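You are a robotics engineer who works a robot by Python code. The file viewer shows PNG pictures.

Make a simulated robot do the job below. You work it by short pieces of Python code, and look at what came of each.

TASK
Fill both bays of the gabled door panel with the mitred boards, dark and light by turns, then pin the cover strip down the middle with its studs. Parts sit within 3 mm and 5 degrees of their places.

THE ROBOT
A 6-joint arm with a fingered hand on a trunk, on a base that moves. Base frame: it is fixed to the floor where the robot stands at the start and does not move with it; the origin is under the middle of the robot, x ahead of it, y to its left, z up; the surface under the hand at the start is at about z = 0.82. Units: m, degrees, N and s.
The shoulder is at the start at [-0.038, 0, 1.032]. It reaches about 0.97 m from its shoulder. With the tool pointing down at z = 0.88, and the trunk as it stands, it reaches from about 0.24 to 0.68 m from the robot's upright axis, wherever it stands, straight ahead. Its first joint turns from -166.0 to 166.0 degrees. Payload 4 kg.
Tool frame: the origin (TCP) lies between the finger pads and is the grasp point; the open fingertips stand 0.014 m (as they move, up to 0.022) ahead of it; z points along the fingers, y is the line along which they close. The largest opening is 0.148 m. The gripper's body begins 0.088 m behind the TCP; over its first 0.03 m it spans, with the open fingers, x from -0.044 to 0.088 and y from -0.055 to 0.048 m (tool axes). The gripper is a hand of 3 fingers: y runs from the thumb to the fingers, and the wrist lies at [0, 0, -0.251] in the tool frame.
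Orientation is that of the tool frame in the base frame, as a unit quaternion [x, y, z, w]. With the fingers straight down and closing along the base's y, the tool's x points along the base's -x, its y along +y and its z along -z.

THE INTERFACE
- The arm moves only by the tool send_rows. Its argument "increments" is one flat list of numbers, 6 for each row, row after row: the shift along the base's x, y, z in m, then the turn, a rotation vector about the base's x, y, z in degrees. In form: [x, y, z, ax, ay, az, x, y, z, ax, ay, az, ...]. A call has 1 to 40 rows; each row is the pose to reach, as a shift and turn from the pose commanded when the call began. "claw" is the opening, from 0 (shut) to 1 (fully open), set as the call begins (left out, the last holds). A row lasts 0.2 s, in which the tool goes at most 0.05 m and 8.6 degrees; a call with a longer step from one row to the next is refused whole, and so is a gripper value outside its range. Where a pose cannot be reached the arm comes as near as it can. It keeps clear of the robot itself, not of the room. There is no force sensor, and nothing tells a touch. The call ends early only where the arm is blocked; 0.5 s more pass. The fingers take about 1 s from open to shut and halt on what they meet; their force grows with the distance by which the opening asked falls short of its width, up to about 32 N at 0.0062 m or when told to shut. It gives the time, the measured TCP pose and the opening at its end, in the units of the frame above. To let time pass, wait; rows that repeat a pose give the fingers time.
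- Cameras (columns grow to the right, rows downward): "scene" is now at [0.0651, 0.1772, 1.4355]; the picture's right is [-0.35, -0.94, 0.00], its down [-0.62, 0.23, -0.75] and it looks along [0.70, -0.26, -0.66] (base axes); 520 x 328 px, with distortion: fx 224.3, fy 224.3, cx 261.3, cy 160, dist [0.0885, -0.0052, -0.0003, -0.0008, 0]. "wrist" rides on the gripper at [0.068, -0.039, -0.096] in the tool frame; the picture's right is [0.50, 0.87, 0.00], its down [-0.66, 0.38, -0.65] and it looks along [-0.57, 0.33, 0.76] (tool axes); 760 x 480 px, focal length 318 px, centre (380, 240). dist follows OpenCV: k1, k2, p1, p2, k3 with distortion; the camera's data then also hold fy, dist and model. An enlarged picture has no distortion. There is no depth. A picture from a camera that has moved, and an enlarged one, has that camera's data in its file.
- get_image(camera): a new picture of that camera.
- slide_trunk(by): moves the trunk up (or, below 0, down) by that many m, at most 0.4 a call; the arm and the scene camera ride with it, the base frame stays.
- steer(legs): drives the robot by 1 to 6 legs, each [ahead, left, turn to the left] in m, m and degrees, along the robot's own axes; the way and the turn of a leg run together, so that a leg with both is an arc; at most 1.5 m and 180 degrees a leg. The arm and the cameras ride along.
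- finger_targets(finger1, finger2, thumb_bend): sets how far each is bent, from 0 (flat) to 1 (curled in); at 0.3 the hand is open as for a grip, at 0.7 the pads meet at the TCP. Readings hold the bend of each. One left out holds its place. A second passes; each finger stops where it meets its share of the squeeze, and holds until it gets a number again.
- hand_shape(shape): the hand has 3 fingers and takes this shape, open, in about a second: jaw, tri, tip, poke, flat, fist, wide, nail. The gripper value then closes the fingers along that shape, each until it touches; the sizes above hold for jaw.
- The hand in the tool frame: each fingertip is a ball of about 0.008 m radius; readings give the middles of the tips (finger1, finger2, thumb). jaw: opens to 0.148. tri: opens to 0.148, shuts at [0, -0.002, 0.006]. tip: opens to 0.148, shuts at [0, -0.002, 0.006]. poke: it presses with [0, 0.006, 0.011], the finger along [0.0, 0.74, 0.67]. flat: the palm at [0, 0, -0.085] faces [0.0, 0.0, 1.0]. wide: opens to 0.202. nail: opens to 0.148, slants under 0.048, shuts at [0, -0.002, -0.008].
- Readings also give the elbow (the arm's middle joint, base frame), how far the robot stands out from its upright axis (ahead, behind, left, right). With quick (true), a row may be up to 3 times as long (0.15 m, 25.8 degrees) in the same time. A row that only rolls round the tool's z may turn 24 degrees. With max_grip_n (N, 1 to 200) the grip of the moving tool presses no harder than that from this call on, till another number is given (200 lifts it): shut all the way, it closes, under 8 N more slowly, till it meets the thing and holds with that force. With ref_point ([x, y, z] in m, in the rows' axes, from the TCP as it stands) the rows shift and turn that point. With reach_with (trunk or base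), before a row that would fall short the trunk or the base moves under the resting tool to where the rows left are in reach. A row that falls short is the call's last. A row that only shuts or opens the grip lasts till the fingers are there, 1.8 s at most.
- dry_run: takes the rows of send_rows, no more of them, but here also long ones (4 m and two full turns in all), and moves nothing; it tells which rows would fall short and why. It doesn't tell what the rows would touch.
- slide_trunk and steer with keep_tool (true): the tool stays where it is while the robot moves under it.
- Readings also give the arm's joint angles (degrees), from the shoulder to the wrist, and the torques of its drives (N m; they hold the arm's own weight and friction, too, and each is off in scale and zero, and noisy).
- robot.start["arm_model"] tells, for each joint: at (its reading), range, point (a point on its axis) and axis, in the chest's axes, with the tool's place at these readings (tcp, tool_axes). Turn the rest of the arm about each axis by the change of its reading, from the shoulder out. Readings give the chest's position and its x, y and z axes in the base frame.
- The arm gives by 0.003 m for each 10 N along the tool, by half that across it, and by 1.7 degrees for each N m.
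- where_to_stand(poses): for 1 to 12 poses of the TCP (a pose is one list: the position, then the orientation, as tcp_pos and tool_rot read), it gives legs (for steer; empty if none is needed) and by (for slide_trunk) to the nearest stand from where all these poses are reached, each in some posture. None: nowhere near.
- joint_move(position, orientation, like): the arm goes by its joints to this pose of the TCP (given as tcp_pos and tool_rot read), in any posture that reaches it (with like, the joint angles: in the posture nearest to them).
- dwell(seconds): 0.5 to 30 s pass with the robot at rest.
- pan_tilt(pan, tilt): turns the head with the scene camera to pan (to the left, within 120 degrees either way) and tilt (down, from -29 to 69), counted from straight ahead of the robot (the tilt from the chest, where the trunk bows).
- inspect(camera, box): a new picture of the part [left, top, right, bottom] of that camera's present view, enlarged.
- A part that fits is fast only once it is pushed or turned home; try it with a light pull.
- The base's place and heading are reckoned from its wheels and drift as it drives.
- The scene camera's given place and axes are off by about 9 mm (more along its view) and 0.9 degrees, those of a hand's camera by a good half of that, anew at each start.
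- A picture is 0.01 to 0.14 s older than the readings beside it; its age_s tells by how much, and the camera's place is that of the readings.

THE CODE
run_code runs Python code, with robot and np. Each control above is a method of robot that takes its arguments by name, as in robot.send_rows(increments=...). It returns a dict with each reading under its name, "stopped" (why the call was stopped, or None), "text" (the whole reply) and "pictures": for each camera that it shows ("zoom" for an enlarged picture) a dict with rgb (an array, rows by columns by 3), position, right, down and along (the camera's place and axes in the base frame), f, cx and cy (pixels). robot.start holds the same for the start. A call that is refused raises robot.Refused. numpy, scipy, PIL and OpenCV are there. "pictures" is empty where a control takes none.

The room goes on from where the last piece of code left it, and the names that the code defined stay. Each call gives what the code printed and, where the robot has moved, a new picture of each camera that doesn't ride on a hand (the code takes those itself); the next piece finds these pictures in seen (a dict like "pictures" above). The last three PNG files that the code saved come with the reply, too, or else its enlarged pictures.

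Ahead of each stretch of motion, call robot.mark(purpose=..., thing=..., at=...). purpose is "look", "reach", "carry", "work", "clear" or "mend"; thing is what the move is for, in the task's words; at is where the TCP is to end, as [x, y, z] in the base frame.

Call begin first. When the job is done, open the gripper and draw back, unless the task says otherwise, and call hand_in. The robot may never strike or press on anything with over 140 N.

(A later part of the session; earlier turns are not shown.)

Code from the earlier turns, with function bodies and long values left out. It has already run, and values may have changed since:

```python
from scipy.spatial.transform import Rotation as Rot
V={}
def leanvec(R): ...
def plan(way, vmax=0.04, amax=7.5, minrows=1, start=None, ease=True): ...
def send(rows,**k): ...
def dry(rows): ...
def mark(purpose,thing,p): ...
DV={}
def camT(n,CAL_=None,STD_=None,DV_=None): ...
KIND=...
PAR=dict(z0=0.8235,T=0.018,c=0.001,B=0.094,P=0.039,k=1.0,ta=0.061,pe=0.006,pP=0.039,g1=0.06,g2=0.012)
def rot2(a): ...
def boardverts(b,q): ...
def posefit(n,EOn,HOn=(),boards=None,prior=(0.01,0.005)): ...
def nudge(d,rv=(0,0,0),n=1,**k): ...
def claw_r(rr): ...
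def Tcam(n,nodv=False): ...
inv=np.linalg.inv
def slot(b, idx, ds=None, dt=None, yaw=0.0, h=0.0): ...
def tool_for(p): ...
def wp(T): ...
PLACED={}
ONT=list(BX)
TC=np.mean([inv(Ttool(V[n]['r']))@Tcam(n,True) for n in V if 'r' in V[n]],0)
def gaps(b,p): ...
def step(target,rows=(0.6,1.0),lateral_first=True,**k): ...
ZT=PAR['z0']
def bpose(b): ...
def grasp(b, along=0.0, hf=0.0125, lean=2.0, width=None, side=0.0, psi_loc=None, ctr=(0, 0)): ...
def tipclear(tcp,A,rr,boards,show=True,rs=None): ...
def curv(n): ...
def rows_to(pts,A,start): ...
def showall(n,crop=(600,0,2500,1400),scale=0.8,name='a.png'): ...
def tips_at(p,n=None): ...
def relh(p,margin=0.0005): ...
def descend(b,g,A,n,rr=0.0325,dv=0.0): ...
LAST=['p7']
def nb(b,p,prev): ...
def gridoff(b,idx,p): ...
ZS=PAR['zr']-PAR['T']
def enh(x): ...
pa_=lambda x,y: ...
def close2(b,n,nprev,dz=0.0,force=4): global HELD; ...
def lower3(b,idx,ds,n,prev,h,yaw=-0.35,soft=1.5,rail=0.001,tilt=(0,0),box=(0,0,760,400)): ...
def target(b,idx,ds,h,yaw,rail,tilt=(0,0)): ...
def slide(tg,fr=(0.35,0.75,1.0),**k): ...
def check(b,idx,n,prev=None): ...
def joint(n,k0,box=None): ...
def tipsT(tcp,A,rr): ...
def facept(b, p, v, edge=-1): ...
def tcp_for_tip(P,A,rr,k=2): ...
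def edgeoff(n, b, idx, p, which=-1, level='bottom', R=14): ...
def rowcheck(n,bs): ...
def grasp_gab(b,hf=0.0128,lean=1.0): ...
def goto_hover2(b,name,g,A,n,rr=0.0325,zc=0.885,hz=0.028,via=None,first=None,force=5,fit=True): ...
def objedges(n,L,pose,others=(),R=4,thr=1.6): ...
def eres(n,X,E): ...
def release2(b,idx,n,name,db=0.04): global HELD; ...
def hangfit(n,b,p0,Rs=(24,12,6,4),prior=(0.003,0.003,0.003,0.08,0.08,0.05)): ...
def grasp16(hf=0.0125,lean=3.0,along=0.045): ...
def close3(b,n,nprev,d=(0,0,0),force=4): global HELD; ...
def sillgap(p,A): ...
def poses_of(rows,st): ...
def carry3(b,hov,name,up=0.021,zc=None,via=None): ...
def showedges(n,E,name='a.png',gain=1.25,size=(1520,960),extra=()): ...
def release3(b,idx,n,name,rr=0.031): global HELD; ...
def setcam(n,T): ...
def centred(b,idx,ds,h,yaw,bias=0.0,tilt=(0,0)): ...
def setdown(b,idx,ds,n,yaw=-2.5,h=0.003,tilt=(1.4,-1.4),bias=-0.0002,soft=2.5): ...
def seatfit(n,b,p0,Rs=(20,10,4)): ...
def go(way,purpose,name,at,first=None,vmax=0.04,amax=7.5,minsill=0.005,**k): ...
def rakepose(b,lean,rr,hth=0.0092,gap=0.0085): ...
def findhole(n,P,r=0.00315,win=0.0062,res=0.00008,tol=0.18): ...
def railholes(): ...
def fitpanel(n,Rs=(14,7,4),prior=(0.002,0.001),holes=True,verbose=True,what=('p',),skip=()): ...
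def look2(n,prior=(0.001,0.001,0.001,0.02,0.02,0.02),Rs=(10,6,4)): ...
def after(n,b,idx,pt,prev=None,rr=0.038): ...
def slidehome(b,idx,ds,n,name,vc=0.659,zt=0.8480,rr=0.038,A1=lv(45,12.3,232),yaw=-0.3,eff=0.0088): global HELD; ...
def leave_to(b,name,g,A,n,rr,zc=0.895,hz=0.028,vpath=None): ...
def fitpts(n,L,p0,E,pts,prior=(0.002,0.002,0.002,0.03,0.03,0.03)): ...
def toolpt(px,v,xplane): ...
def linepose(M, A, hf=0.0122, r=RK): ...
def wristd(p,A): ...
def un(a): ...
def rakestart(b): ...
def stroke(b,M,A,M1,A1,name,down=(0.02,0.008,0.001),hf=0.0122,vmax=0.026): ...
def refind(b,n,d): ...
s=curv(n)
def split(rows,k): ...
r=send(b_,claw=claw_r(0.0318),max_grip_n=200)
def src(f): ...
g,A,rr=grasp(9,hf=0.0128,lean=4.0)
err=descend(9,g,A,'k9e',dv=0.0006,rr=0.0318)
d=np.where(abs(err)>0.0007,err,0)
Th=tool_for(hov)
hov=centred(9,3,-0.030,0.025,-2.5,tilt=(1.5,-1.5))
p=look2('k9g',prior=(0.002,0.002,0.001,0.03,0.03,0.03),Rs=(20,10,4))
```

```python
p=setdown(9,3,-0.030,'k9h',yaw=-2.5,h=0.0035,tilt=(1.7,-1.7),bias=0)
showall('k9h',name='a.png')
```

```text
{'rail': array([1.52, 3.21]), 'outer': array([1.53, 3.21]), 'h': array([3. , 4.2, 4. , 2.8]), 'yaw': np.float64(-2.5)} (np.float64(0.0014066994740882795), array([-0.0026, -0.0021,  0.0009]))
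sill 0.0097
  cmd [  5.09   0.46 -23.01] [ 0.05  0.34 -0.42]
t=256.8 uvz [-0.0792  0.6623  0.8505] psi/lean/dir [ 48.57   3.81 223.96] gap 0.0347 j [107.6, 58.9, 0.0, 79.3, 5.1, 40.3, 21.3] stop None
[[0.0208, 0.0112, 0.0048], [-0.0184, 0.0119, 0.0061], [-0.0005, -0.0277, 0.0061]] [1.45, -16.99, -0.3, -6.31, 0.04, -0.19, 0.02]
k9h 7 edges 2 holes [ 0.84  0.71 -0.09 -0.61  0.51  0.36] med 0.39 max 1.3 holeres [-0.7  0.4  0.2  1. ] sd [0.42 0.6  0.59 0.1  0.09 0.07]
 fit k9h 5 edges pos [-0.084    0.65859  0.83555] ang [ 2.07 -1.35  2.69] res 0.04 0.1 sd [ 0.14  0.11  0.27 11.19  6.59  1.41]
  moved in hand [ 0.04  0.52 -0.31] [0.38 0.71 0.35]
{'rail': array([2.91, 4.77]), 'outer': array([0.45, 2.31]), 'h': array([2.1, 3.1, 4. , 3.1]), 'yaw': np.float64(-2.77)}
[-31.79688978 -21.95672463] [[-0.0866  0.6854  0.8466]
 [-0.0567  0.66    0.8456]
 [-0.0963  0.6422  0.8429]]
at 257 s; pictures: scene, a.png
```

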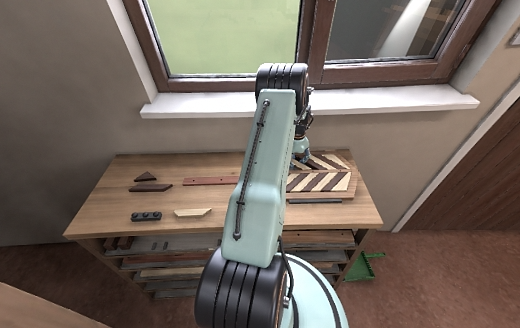

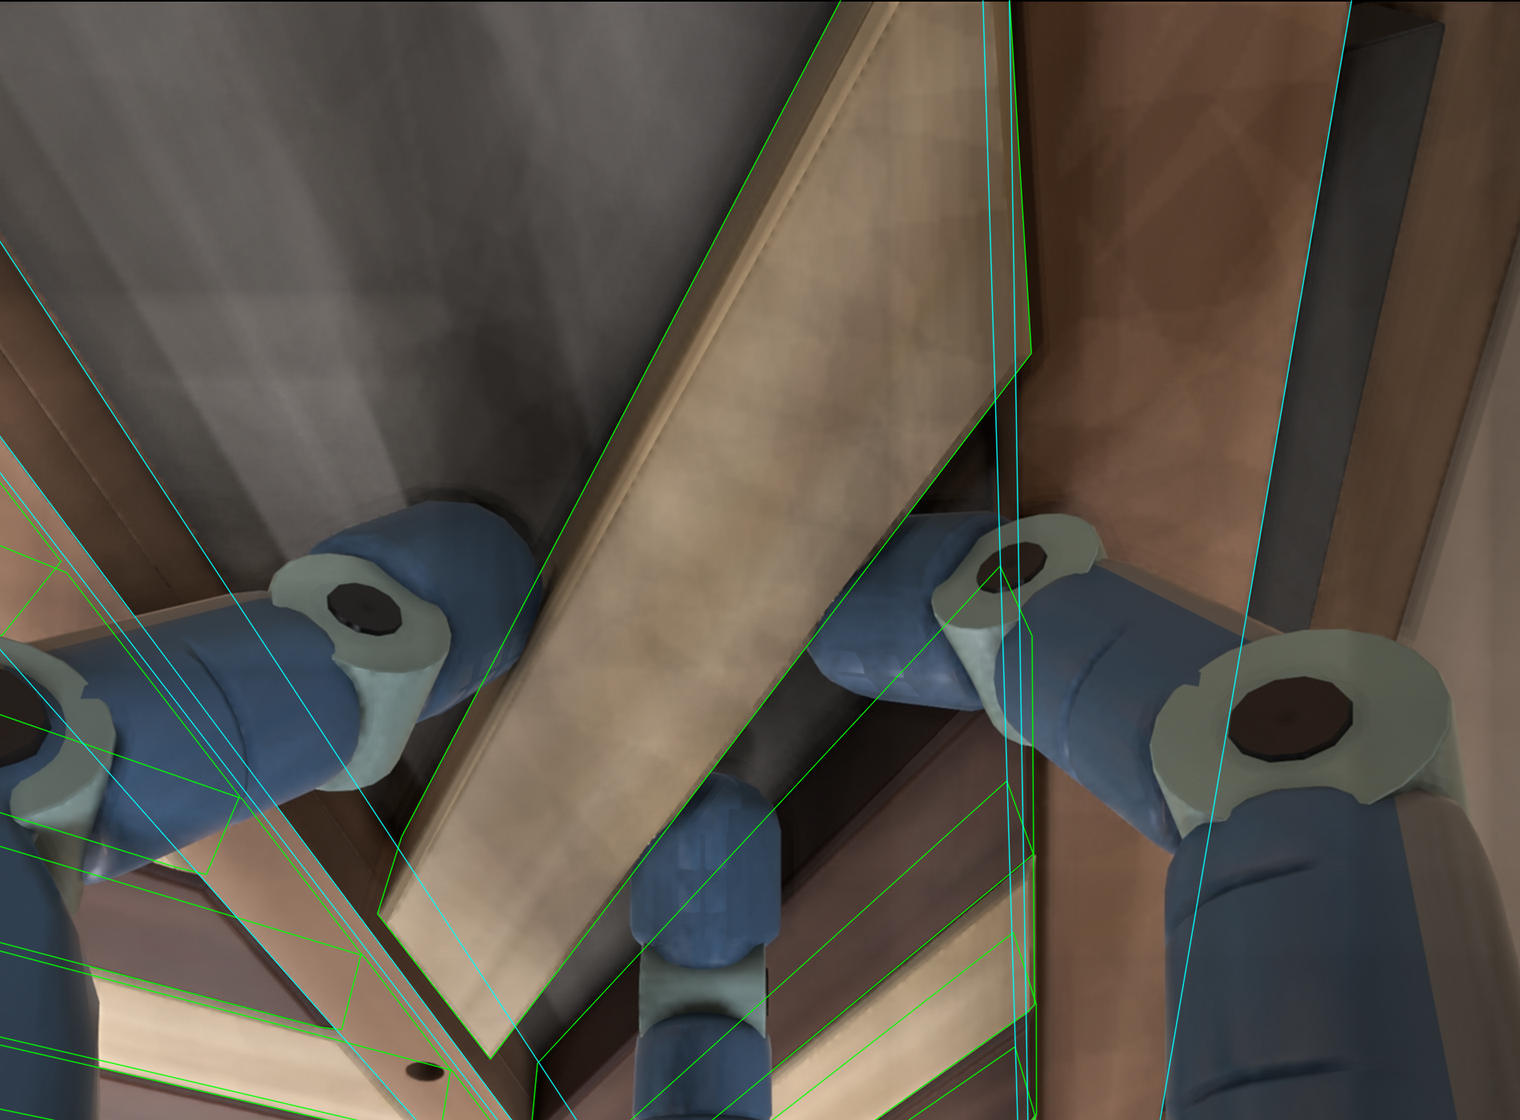

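```python
import dis
dis.dis(slidehome)
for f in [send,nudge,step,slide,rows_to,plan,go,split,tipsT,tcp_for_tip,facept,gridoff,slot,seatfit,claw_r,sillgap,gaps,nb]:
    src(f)
```

```text
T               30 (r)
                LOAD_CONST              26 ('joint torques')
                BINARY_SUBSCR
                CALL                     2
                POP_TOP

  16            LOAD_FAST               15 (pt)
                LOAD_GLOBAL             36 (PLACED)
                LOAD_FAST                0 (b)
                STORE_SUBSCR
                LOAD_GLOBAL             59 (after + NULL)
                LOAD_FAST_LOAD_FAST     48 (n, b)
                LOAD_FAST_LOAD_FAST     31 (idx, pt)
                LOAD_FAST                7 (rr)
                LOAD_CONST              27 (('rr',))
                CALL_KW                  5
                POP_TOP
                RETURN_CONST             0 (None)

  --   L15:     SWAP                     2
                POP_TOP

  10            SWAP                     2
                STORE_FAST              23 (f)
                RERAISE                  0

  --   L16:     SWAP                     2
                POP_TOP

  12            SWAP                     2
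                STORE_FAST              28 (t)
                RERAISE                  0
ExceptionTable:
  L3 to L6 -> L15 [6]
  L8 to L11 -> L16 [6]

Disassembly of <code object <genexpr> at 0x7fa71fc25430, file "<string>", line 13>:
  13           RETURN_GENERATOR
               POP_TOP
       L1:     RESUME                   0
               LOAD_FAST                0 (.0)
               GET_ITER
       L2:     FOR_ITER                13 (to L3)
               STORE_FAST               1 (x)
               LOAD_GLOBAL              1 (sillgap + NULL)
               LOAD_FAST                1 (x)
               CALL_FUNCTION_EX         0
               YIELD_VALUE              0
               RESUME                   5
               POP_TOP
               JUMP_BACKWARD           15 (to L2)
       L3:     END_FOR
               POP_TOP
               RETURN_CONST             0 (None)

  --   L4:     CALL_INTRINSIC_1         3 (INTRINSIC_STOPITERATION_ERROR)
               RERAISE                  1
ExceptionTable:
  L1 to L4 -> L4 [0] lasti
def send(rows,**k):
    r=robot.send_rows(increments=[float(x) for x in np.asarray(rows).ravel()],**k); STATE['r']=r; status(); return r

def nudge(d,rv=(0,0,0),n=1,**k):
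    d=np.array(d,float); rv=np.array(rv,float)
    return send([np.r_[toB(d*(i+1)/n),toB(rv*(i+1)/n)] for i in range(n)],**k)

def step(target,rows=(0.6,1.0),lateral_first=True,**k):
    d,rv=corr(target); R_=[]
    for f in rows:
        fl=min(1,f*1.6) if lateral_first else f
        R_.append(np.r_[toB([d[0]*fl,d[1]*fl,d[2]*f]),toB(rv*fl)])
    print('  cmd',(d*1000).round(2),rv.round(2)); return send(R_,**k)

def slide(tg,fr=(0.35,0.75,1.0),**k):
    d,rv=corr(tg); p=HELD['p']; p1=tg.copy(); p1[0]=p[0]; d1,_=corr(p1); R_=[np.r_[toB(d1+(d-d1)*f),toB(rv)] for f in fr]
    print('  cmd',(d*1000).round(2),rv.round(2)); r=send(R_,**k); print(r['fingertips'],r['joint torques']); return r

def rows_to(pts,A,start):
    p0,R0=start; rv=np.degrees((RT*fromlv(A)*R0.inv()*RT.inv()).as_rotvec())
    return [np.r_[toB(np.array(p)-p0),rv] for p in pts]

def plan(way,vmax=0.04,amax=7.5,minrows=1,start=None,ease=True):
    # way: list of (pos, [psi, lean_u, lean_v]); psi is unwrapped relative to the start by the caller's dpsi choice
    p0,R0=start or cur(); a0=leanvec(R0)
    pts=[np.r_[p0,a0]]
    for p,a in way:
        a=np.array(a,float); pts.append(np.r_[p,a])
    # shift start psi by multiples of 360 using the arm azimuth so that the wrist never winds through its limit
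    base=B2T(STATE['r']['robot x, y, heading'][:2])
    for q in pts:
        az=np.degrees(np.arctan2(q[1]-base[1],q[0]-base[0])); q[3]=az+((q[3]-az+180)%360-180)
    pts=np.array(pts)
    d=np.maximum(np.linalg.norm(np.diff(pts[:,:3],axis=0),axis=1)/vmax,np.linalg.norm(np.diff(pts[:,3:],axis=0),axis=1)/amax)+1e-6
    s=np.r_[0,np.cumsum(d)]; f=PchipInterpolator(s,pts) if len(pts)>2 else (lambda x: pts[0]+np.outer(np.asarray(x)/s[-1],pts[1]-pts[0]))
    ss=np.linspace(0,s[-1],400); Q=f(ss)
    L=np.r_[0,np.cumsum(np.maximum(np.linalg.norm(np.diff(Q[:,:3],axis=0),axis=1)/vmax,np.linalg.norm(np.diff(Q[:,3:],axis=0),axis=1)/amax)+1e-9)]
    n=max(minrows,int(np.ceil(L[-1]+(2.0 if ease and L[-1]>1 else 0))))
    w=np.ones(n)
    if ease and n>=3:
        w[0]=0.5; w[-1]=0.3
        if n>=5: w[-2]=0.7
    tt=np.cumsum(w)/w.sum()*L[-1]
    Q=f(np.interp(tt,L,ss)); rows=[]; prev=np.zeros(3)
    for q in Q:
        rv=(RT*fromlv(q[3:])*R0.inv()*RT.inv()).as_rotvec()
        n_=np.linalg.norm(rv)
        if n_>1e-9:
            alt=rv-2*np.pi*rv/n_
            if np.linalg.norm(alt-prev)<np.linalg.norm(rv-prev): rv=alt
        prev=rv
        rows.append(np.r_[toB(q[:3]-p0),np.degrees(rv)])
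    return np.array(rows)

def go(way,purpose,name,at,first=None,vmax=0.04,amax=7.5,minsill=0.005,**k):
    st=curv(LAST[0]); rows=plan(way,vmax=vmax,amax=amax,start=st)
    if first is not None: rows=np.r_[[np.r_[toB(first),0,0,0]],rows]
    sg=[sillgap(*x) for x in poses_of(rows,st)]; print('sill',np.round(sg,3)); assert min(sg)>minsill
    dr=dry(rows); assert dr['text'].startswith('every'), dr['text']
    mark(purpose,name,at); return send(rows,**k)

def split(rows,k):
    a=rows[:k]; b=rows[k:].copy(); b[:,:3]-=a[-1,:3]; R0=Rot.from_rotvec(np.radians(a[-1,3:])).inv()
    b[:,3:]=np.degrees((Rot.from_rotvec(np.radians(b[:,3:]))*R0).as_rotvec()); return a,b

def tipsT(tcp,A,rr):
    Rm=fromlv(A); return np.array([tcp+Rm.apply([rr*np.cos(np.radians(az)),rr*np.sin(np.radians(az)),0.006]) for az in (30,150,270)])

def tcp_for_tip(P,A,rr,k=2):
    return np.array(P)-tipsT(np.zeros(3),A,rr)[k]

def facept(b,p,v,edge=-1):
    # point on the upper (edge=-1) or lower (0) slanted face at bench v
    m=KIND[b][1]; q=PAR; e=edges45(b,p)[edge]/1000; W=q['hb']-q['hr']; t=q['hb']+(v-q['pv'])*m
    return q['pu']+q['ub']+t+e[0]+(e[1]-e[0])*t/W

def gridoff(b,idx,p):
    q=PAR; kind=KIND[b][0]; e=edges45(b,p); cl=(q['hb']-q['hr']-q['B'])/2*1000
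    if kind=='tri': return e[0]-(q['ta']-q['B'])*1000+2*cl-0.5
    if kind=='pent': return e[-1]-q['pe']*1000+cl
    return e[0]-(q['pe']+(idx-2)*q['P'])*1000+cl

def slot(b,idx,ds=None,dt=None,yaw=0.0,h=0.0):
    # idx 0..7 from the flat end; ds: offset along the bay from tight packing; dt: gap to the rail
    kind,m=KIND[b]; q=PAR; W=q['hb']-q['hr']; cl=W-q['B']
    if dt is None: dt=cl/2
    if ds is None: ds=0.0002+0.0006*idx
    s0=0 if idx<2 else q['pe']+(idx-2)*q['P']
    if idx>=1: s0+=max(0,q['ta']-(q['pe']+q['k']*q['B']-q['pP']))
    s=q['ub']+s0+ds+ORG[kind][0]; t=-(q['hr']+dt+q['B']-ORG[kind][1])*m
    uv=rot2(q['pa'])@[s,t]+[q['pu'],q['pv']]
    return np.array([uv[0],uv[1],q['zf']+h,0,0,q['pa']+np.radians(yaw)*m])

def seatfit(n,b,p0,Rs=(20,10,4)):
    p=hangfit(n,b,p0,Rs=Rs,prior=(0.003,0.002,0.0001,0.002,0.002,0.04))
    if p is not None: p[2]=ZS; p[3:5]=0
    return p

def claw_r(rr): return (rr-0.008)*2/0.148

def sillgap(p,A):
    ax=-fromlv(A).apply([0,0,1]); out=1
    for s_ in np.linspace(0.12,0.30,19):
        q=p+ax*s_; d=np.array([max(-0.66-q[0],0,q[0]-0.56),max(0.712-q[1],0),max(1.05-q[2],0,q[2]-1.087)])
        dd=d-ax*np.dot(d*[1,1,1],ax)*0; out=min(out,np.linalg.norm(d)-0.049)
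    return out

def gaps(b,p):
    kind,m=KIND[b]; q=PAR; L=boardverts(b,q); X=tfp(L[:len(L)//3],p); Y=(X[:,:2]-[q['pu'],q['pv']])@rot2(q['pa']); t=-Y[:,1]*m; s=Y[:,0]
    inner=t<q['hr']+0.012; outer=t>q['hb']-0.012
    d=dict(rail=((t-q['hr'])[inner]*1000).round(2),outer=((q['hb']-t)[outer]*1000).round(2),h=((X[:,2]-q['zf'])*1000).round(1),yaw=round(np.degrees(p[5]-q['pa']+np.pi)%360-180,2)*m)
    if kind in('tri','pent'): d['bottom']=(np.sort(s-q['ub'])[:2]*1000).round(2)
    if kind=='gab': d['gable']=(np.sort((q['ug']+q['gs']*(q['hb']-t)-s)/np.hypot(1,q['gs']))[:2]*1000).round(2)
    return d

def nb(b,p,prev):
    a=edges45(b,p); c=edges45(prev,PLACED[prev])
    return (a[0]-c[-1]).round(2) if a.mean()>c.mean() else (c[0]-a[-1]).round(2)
at 257 s; pictures: none, as the robot has not moved
```

```python
def compact(f):
    cur_=None; out=[]
    for i in dis.get_instructions(f):
        ln=i.positions.lineno
        if ln!=cur_ and ln is not None: out.append('\n%d:'%ln); cur_=ln
        if i.opname.startswith(('LOAD_FAST','LOAD_CONST','LOAD_GLOBAL','LOAD_ATTR','LOAD_DEREF')): out.append(str(i.argrepr).replace(' + NULL','').replace('|self',''))
        elif i.opname.startswith('STORE'): out.append('=>'+str(i.argrepr)+';')
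        elif i.opname=='BINARY_OP': out.append(i.argrepr)
        elif i.opname=='BINARY_SUBSCR': out.append('[]')
        elif i.opname.startswith('CALL'): out.append('call%s'%i.arg)
        elif i.opname.startswith('BUILD'): out.append('B%s'%i.arg)
    print(' '.join(out))
compact(slidehome)
for b in (1,15,2):
    L=boardverts(b,PAR); print(b,KIND[b],(L[:len(L)//3]*1000).round(1).tolist())
print({k:round(float(v),5) for k,v in PAR.items() if not k[1:].isdigit()})
print({b:p.round(4) for b,p in PLACED.items()})
```

```text
1: 
3: np array A1 call1 =>A1; curv LAST 0 [] call1 =>st; leanvec st 1 [] call1 =>a0; HELD 'p' [] copy call0 =>p; ZS p 2 =>; 0 p 3 5 =>; 
4: centred b, idx ds 0.001 yaw call5 =>pt; ZS pt 2 =>; 
5: facept b, p vc 0 call4 0.0113 - 0.002 - =>u0; facept b, pt vc 0 call4 eff - =>u1; 
6: tcp_for_tip u0 vc, zt B3 A1, rr call3 =>P0; tcp_for_tip u1 vc, zt B3 A1, rr call3 =>P1; print 'tips' tipsT P1 A1, rr call3 round 4 call1 'travel' round u1 u0 - 4 call2 call4 
7: st 0 [] back back 0.0005 B3 + =>s1; tipsT s1 a0, rr call3 2 [] =>th0; np r_ toB s1 st 0 [] - call1 0 0 0 B4 [] B1 =>rows; 
8: ((0.25, 0.35), (0.62, 0.72), (1, 1)) =>f; =>fa; 
9: a0, A1 a0 - fa * + =>am; th0 np array u0 vc, zt B3 call1 th0 - f f fa B3 * + =>th; rows list rows_to tcp_for_tip th am rr call3 B1 am st call3 call1 += =>rows; 
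8: 
10: np r_ rows rows_to (0.18, 0.44, 0.68, 0.86, 0.96, 1.0) f B0 =>f; P0 P1 P0 - f * + =>f; A1, st call3 B2 [] =>rows; 
11: p PLACED b =>; None =>HELD; 
12: poses_of rows st call2 None 4 =>x; print round sillgap x call0 4 call2 tipclear x 0 [] x 1 [] rr B0 False ('show',) call5 t B0 =>t; t 0 [] float t 1 [] call1 t 2 [] 0 [] 0 [] float t 2 [] 0 [] 1 [] call1 B4 =>t; call2 
13: min <code object <genexpr> at 0x7fa71fc25430, file "<string>", line 13> poses_of rows st call2 call0 call1 0.005 
14: dry rows call1 =>dr; dr 'text' [] startswith 'every' call1 dr 'text' [] call0 
15: mark 'work' name P1 call3 send rows claw_r rr call1 10 ('claw', 'max_grip_n') call3 =>r; print r 'fingertips' [] r 'joint torques' [] call2 
16: pt PLACED b =>; after n, b idx, pt rr ('rr',) call5 
10: =>f; 
12: =>t;
1 ('tri', -1) [[-18.0, -18.3, 0.0], [43.4, -18.3, 0.0], [-18.0, 42.9, 0.0]]
15 ('pent', -1) [[-42.0, 22.6, 0.0], [20.1, -39.3, 0.0], [59.0, -39.3, 0.0], [-35.5, 55.0, 0.0], [-42.0, 55.0, 0.0]]
2 ('par', -1) [[28.0, -47.3, 0.0], [67.0, -47.3, 0.0], [-27.5, 47.0, 0.0], [-66.5, 47.0, 0.0]]
{'T': 0.01654, 'c': 0.0015, 'B': 0.09435, 'P': 0.03896, 'k': 1.00169, 'ta': 0.06138, 'pe': 0.00649, 'pP': 0.03895, 'pu': -0.01364, 'pv': 0.60165, 'pa': -0.00132, 'zf': 0.83245, 'zo': 0.84173, 'zr': 0.85002, 'hr': 0.00801, 'hb': 0.10289, 'hf': 0.13084, 'ub': -0.15506, 'ubo': -0.18283, 'ug': 0.11249, 'gs': 0.50022, 'ugo': 0.13184, 'ur': 0.159, 'hs': 0.11491, 'su': -0.40213, 'sv': 0.58375, 'sa': -0.00103, 'sL': 0.15679, 'sW': 0.01914, 'sT': 0.00856, 'tv0': 0.37185, 'tv1': 0.765, 'tu0': -0.90462, 'tu1': 0.1903, 'ta_': -0.00174, 'sill_v': 0.725, 'sill_z': 1.08, 'sill_t': 0.035, 'sh': 0.00022, 'gso': 0.47115}
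{3: array([-0.1507,  0.5755,  0.8335,  0.    ,  0.    , -0.0013]), 13: array([-0.126 ,  0.5542,  0.8335,  0.    ,  0.    , -0.004 ]), 8: array([-0.0946,  0.5461,  0.8335,  0.    ,  0.    , -0.0057]), 14: array([-0.0552,  0.5461,  0.8335,  0.    ,  0.    , -0.0082]), 4: array([-0.016 ,  0.546 ,  0.8335,  0.    ,  0.    , -0.0107]), 10: array([ 0.0232,  0.546 ,  0.8335,  0.    ,  0.    , -0.0114]), 7: array([ 0.0626,  0.5459,  0.8335,  0.    ,  0.    , -0.0116]), 12: array([ 0.0939,  0.5351,  0.8335,  0.    ,  0.    , -0.0156]), 16: array([ 9.580e-02,  6.681e-01,  8.335e-01,  0.000e+00,  0.000e+00,
       -3.000e-04]), 6: array([ 0.065 ,  0.6574,  0.8335,  0.    ,  0.    , -0.002 ]), 11: array([ 2.610e-02,  6.572e-01,  8.335e-01,  0.000e+00,  0.000e+00,
       -8.000e-04]), 5: array([-1.290e-02,  6.573e-01,  8.335e-01,  0.000e+00,  0.000e+00,
       -8.000e-04])}
at 257 s; pictures: none, as the robot has not moved
```

```python
slidehome(9,3,0.0018,'k9i','light mitred board',back=0.0015)
print(nb(9,PLACED[9],5))
```

```text
tips [[-0.0688  0.7215  0.8609]
 [-0.0222  0.6751  0.8592]
 [-0.085   0.659   0.848 ]] travel 0.0334
0.0105 [('f1', 22.8, 'ff', 0.3), ('f2', 23.2, 'P5', 1.5), ('th', 19.2, 'P9', 11.0)]
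0.0131 [('f1', 27.8, 'ff', 1.7), ('f2', 27.6, 'P5', 0.3), ('th', 21.0, 'P9', 8.6)]
0.0132 [('f1', 33.2, 'ff', 7.1), ('f2', 32.2, 'P5', 0.4), ('th', 23.0, 'P9', 4.9)]
0.0103 [('f1', 37.3, 'ff', 11.2), ('f2', 35.6, 'P5', 1.9), ('th', 24.4, 'P9', 1.1)]
10 rows: every row is in reach
t=259.1 uvz [-0.059   0.6856  0.8621] psi/lean/dir [ 44.86  11.96 232.31] gap 0.0598 j [107.8, 57.2, 0.0, 81.7, 1.7, 31.7, 27.6] stop None
[[0.0318, 0.0186, 0.0064], [-0.0332, 0.0189, 0.0059], [-0.0009, -0.0391, 0.0059]] [1.76, -17.18, -0.29, -7.33, -0.11, -0.83, 0.04]
k9i 7 edges 2 holes [ 0.87 -1.39  0.23 -0.27  0.5   0.47] med 0.35 max 2.0 holeres [-0.2  0.5  0.5  0.8] sd [0.54 0.91 0.8  0.17 0.19 0.17]
[[-0.0696  0.7218  0.8612]
 [-0.0231  0.6753  0.8594]
 [-0.0861  0.6593  0.8487]]
 fit k9i 5 edges pos [-0.05747  0.65878  0.83351] ang [-0.05 -0.05  1.51] res 0.67 2.4 sd [0.1  0.07 0.09 1.86 1.76 0.94]
{'rail': array([2.5 , 3.58]), 'outer': array([-0.4 ,  0.68]), 'h': array([1., 1., 1., 1.]), 'yaw': np.float64(-1.58)} [-2.51666525  3.04910667]
[6.12 0.81]
at 259 s; pictures: scene, a.png
```

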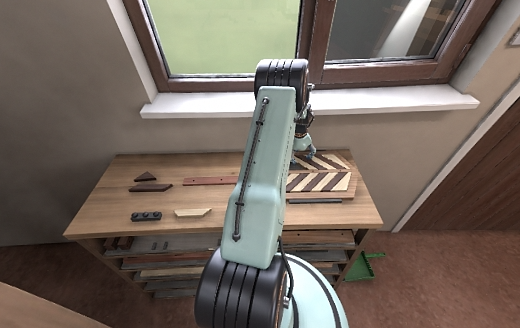

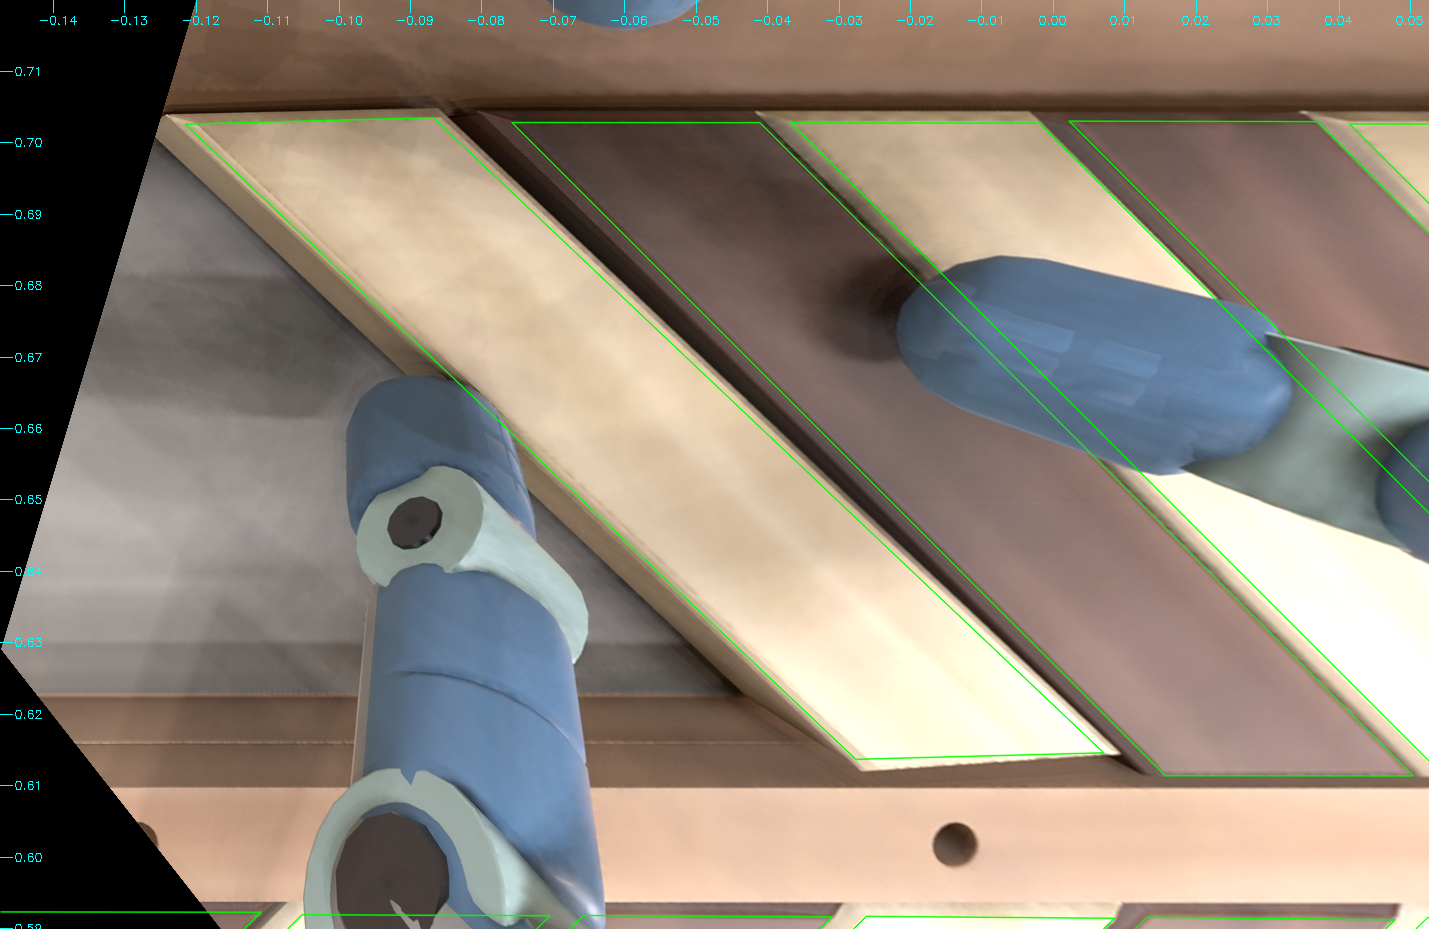

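```python
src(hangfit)
p=hangfit('k9i',9,PLACED[9],Rs=(10,6,4),prior=(0.003,0.002,0.002,0.05,0.05,0.04)); print(gaps(9,p),gridoff(9,3,p),relh(p))
old=PLACED[9].copy(); PLACED[9]=p; showall('k9i',name='a.png'); PLACED[9]=old
```

```text
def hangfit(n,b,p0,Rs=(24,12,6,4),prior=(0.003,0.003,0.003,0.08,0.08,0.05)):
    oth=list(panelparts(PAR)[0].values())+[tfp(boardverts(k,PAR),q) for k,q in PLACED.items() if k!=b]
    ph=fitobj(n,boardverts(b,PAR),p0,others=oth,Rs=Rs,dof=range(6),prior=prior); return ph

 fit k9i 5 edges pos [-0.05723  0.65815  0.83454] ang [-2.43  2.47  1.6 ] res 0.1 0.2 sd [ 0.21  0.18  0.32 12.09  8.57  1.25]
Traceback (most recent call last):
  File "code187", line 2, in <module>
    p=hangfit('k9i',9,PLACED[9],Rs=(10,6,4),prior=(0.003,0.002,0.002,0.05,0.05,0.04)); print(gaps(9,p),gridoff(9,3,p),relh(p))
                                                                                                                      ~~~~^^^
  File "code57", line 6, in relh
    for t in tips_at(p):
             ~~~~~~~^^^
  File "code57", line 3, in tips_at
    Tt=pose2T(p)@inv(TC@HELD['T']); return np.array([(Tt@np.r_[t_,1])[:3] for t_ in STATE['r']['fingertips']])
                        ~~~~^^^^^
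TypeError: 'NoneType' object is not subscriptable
at 259 s; pictures: none, as the robot has not moved
```

```python
PLACED[9]=old
s=curv('k9i'); mark('work','light mitred board',s[0]+[0.0026,0.0003,-0.001])
r=nudge([0.0026,0.0003,-0.001],n=2); print(r['fingertips'],r['joint torques'])
after('k9j',9,3,PLACED[9]+np.array([0.002,-0.0005,0,0,0,-0.01]))
p=hangfit('k9j',9,PLACED[9],Rs=(10,6,4),prior=(0.003,0.002,0.002,0.05,0.05,0.04)); print(gaps(9,p),gridoff(9,3,p),nb(9,p,5))
```

```text
Traceback (most recent call last):
  File "code188", line 1, in <module>
    PLACED[9]=old
              ^^^
NameError: name 'old' is not defined
at 259 s; pictures: none, as the robot has not moved
```

```python
s=curv('k9i'); mark('work','light mitred board',s[0]+[0.0026,0.0003,-0.001])
r=nudge([0.0026,0.0003,-0.001],n=2); print(r['fingertips'],r['joint torques'])
after('k9j',9,3,PLACED[9]+np.array([0.002,-0.0005,0,0,0,-0.01]))
p=hangfit('k9j',9,PLACED[9],Rs=(10,6,4),prior=(0.003,0.002,0.002,0.05,0.05,0.04)); print(gaps(9,p),gridoff(9,3,p),nb(9,p,5))
```

```text
t=260.1 uvz [-0.0563  0.6853  0.8608] psi/lean/dir [ 44.74  11.84 232.29] gap 0.0595 j [108.1, 57.5, 0.0, 81.3, 1.8, 31.9, 27.3] stop None
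[[0.0318, 0.0186, 0.0064], [-0.0332, 0.0189, 0.0059], [-0.0009, -0.0391, 0.0059]] [1.74, -16.85, -0.46, -8.62, -0.09, -1.22, 0.07]
k9j 7 edges 2 holes [ 2.12 -0.45 -0.26  1.05  0.13 -0.86] med 0.4 max 2.3 holeres [-0.2  0.3  0.5  0.8] sd [0.58 1.   0.87 0.18 0.2  0.18]
[[-0.0663  0.7219  0.8599]
 [-0.0198  0.6754  0.8581]
 [-0.0827  0.6594  0.8474]]
 fit k9j 5 edges pos [-0.05345  0.65794  0.83353] ang [-0.03 -0.01  0.53] res 0.61 1.9 sd [0.1  0.06 0.09 1.79 1.76 0.89]
{'rail': array([1.18, 1.59]), 'outer': array([-0.06,  0.35]), 'h': array([1., 1., 1., 1.]), 'yaw': np.float64(-0.6)} [2.64174897 4.81605022]
 fit k9j 5 edges pos [-0.05349  0.65789  0.83366] ang [-0.23  0.29  0.54] res 0.46 1.9 sd [ 0.25  0.2   0.37 13.42  9.01  1.36]
{'rail': array([1.13, 1.54]), 'outer': array([0.  , 0.42]), 'h': array([1.3, 1.1, 1.2, 1.4]), 'yaw': np.float64(-0.61)} [2.52028987 4.74203698] [ 1.78 -0.18]
at 260 s; pictures: scene, a.png
```

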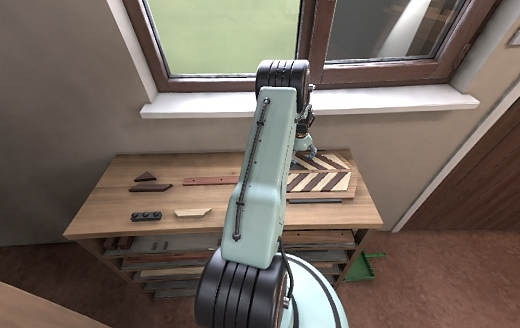

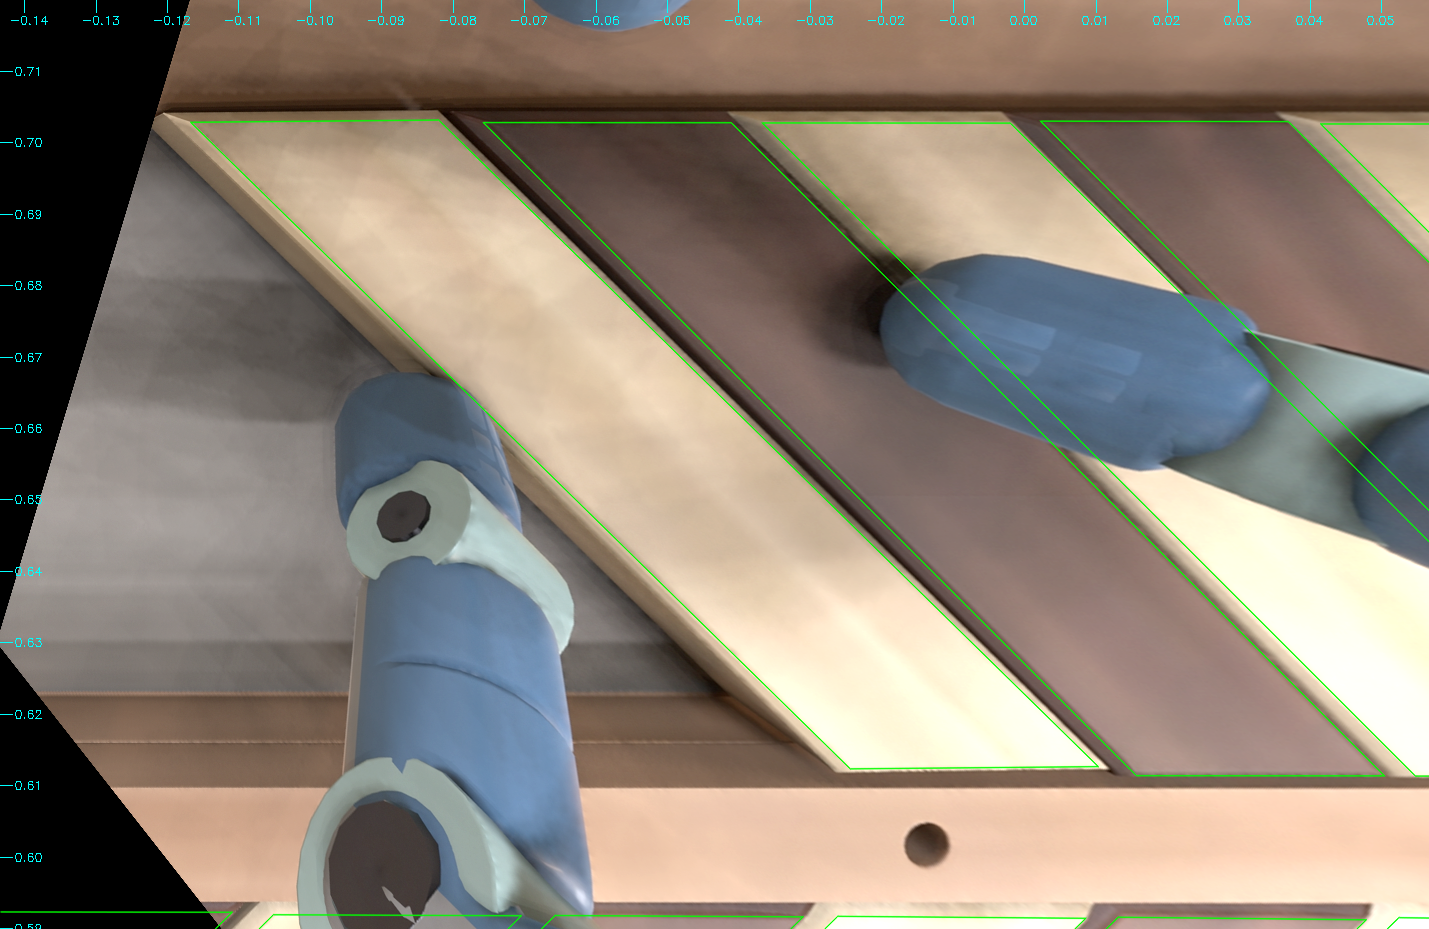

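```python
PLACED[9]=np.r_[p[:2],ZS,0,0,p[5]]
def grasp_tri(b=1,hf=0.0130,x=-0.0005):
    p=bpose(b); a=np.degrees(p[5])+45   # hypotenuse normal
    psi=(a+60+180)%360-180
    c=p[:2]+rot2(p[5])@np.array([0.0,-0.0003])+x*np.array([np.cos(np.radians(a)),np.sin(np.radians(a))])
    return np.r_[c,ZT+hf+0.0055],np.array([psi,0,0.])
g,A=grasp_tri(); print(g,A,wristd(g,A),wristd(g+[0,0,0.055],A)); tipclear(g,A,0.031,ONT)
st=curv(LAST[0]); p0=st[0]; a0=leanvec(st[1]); hov=g+[0,0,0.028]; da=A-a0; da[0]=(da[0]+180)%360-180
d=hov-p0; e=np.r_[d[:2]/np.linalg.norm(d[:2]),0]; zc=0.895
way=[(p0+[-0.006,-0.004,0.014],a0),(np.array([p0[0]-0.04,min(p0[1]-0.02,0.662),zc]),a0+da*0.1),(np.r_[(hov-e*0.035)[:2],zc],a0+da*0.92),(hov,A)]
rows=plan(way,start=st); print(len(rows),[round(sillgap(*x),3) for x in poses_of(rows,st)]); print(dry(rows)['text'])
print([ (j.get('range')) for j in robot.start['arm_model']['joints']] if isinstance(robot.start['arm_model'],dict) and 'joints' in robot.start['arm_model'] else robot.start['arm_model'])
```

```text
[-0.71573824  0.61577039  0.84207545] [-25.07445333   0.           0.        ] 0.7037727776571874 0.7010773292475908
[('f1', np.float64(12.5), [(1, np.float64(4.3)), (2, np.float64(57.4))]), ('f2', np.float64(12.5), [(1, np.float64(4.6)), (2, np.float64(8.1))]), ('th', np.float64(12.5), [(1, np.float64(4.2)), (2, np.float64(53.3))])]
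20 [np.float64(0.011), np.float64(0.022), np.float64(0.027), np.float64(0.03), np.float64(0.033), np.float64(0.035), np.float64(0.037), np.float64(0.038), np.float64(0.039), np.float64(0.04), np.float64(0.04), np.float64(0.041), np.float64(0.041), np.float64(0.042), np.float64(0.043), np.float64(0.043), np.float64(0.044), np.float64(0.05), np.float64(0.058), np.float64(0.062)]
20 rows: every row is in reach
every row is in reach
fingertips at the last pose, as now bent (base frame): [[0.929, -0.1, 0.864], [0.916, -0.036, 0.864], [0.979, -0.057, 0.863]]
{'at': [51.79, 1.62, 0.0, 101.04, 8.84, 70.9, -144.22], 'range': [[-164.0, 164.0], [-84.0, 118.0], [0.0, 0.0], [2.0, 147.0], [-164.0, 164.0], [-115.0, 115.0], [-172.0, 172.0]], 'point': [[0.03, 0.0, -0.1675], [0.03, 0.0, 0.0], [0.032, -0.0025, 0.1123], [0.0601, -0.0382, 0.3732], [0.132, -0.1295, 0.386], [0.2738, -0.3097, 0.3345], [0.2867, -0.3097, 0.2657]], 'axis': [[0.0, 0.0, -1.0], [0.7857, 0.6186, 0.0], [0.0, 0.0, 0.0], [0.7857, 0.6186, 0.0], [0.6035, -0.7666, -0.2193], [0.7973, 0.5847, 0.15], [0.1849, -0.0001, -0.9827]], 'slides': [False, False, False, False, False, False, False], 'tcp': [0.3202, -0.3097, 0.0881], 'tool_axes': [[-0.9827, -0.0001, -0.1849], [-0.0001, 1.0, -0.0001], [0.1849, -0.0001, -0.9827]]}
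at 260 s; pictures: scene
```

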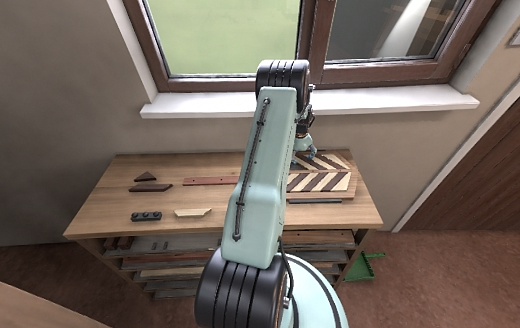

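```python
leave_to(1,'dark corner board (triangle)',g,A,'k1a',0.031)
showall('k1a',name='a.png')
g,A=grasp_tri(); print(g,A,curv('k1a')[0],leanvec(curv('k1a')[1]))
```

```text
sill [0.01  0.011 0.022 0.027 0.03  0.033 0.035 0.037 0.038 0.039 0.04  0.04
 0.041 0.041 0.042 0.043 0.043 0.044 0.05  0.058 0.062]
21 rows: every row is in reach
t=264.8 uvz [-0.714   0.6162  0.8699] psi/lean/dir [-25.07   0.34 194.04] gap 0.0469 j [51.2, 69.8, 0.0, 40.5, 4.3, 66.4, 153.5] stop None
k1a 19 edges [ -2.5  -10.05   2.04   4.16  -0.72  -0.57] med 0.75 max 3.3 sd [1.13 0.56 0.44 0.15 0.21 0.12]
 fit k1a 3 edges pos [-0.71546  0.61499  0.82358] ang [   0.      0.   -130.24] res 0.15 0.3 sd [0.08 0.07 3.15]
board moved [ 0.  -0.1] -0.16
[-0.7157343   0.6156797   0.84207545] [-25.23634473   0.           0.        ] [-0.71255015  0.61751995  0.87081001] [-2.55712997e+01 -1.92313170e-02  1.65378880e-01]
at 265 s; pictures: scene, a.png
```

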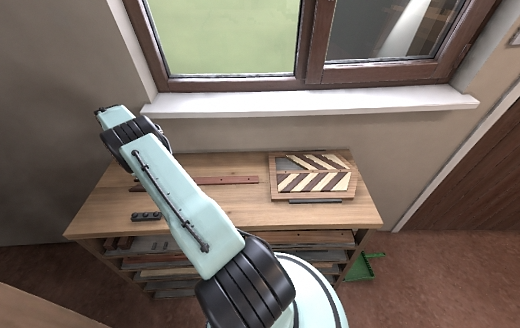

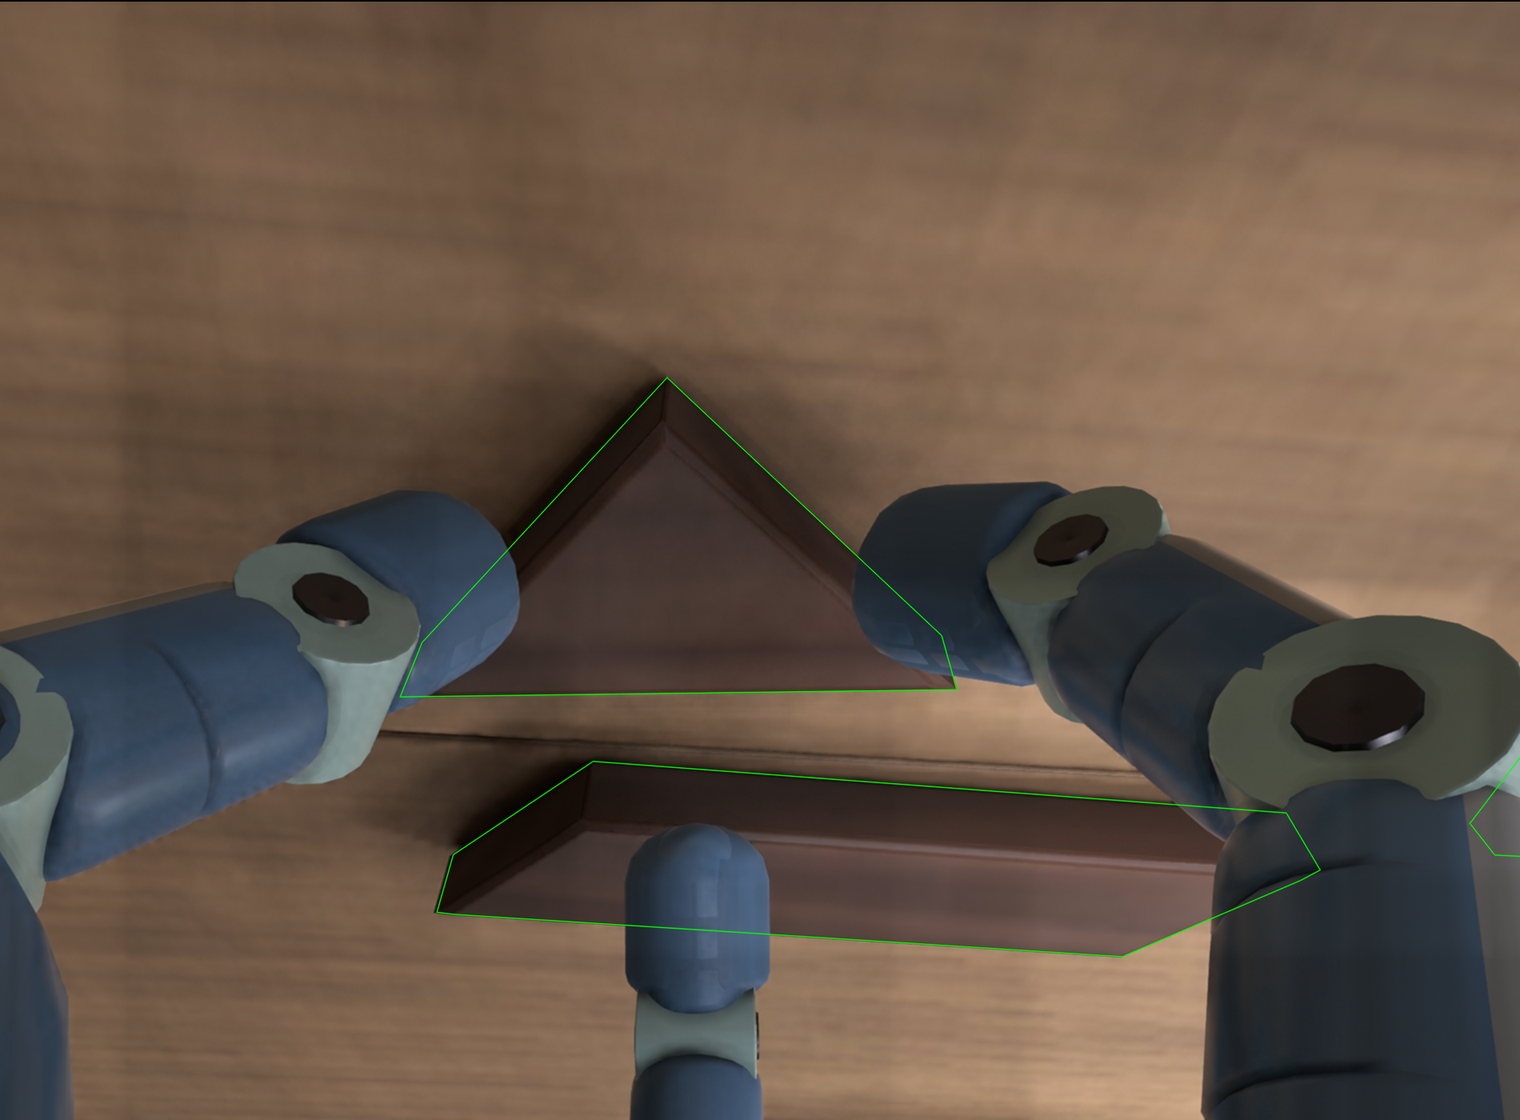

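```python
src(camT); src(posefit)
for n in ['k9d','k9e','k9g','k9j','k1a']:
    T0=Tcam(n,nodv=True)@inv(TC); T1=Tcam(n)@inv(TC); r=V[n]['r']
    print(n,T0[:3,3].round(4),leanvec(Rot.from_matrix(T0[:3,:3])).round(2),T1[:3,3].round(4),leanvec(Rot.from_matrix(T1[:3,:3])).round(2),(DV[n]*1000).round(1))
    Rt=Rot.from_quat(r['tool_rot']); print('   cam in tool',Rt.inv().apply(V[n]['position']-np.array(r['tcp_pos'])).round(4))
print(inv(TC).round(4)); print(TC.round(4))
```

```text
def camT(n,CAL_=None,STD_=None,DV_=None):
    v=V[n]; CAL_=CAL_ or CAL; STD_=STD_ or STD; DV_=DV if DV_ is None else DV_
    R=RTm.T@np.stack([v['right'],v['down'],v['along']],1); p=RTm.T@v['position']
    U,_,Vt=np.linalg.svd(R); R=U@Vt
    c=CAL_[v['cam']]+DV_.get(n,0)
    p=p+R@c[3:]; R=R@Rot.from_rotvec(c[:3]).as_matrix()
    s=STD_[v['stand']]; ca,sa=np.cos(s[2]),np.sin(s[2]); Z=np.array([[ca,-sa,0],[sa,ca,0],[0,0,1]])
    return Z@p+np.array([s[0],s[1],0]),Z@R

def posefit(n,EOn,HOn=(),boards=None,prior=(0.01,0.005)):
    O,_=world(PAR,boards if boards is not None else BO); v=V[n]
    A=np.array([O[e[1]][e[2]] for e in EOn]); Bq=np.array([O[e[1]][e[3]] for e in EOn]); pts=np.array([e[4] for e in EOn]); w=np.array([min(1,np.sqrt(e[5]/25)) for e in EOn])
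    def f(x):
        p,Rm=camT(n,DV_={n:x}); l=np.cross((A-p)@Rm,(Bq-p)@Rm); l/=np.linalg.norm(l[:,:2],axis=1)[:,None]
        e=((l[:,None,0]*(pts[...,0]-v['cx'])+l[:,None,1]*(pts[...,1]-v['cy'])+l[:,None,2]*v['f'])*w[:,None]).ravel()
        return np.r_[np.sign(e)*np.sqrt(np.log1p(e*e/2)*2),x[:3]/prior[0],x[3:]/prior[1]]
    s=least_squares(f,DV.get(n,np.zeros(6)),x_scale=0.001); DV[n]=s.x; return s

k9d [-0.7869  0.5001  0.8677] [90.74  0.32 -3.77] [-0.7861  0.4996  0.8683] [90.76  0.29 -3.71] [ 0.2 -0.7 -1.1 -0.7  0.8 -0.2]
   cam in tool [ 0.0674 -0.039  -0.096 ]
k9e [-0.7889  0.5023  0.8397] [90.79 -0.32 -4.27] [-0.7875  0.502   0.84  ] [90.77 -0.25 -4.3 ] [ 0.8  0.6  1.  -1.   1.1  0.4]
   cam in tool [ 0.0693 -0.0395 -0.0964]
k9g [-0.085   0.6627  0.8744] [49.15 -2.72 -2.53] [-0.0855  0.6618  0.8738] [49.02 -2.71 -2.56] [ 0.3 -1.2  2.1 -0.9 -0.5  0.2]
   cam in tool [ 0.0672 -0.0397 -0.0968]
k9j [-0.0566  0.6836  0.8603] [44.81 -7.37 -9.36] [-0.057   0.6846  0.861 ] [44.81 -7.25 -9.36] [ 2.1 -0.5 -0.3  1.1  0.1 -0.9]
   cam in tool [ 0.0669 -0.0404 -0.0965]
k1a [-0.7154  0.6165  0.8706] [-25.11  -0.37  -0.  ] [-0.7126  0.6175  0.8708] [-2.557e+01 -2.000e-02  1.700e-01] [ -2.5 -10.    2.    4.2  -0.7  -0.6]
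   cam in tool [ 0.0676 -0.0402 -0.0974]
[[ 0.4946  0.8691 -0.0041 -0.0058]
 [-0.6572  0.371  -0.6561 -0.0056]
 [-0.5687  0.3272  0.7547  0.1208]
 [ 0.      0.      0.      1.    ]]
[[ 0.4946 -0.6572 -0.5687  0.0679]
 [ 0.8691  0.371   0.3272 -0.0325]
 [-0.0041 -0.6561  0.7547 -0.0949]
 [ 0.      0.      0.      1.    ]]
at 265 s; pictures: none, as the robot has not moved
```

```python
g,A=grasp_tri(hf=0.0133)
err=descend(1,g,A,'k1b',rr=0.031); print(err)
showall('k1b',name='a.png')
```

```text
[('f1', np.float64(12.8), [(1, np.float64(4.3)), (2, np.float64(57.3))]), ('f2', np.float64(12.8), [(1, np.float64(4.6)), (2, np.float64(8.0))]), ('th', np.float64(12.8), [(1, np.float64(4.2)), (2, np.float64(53.3))])]
t=265.8 uvz [-0.719   0.6142  0.8424] psi/lean/dir [-25.07   0.34 194.04] gap 0.0469 j [50.6, 72.9, 0.0, 38.8, 4.4, 65.0, 153.8] stop None
[1.37, -18.75, -0.08, -8.33, 0.01, -0.07, -0.01]
k1b 11 edges [-2.87 -3.11 -1.95  3.47 -1.48 -1.15] med 0.95 max 2.3 sd [1.71 1.23 1.   0.22 0.3  0.23]
err [-1.2 -0.6  1.1] [ 0.24 -0.23  0.17]
[('f1', np.float64(13.9), [(1, np.float64(3.1)), (2, np.float64(56.7))]), ('f2', np.float64(14.0), [(1, np.float64(5.1)), (2, np.float64(7.4))]), ('th', np.float64(13.7), [(1, np.float64(4.8)), (2, np.float64(52.9))])]
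[ 0.00123381  0.00056869 -0.00108066]
at 266 s; pictures: scene, a.png
```

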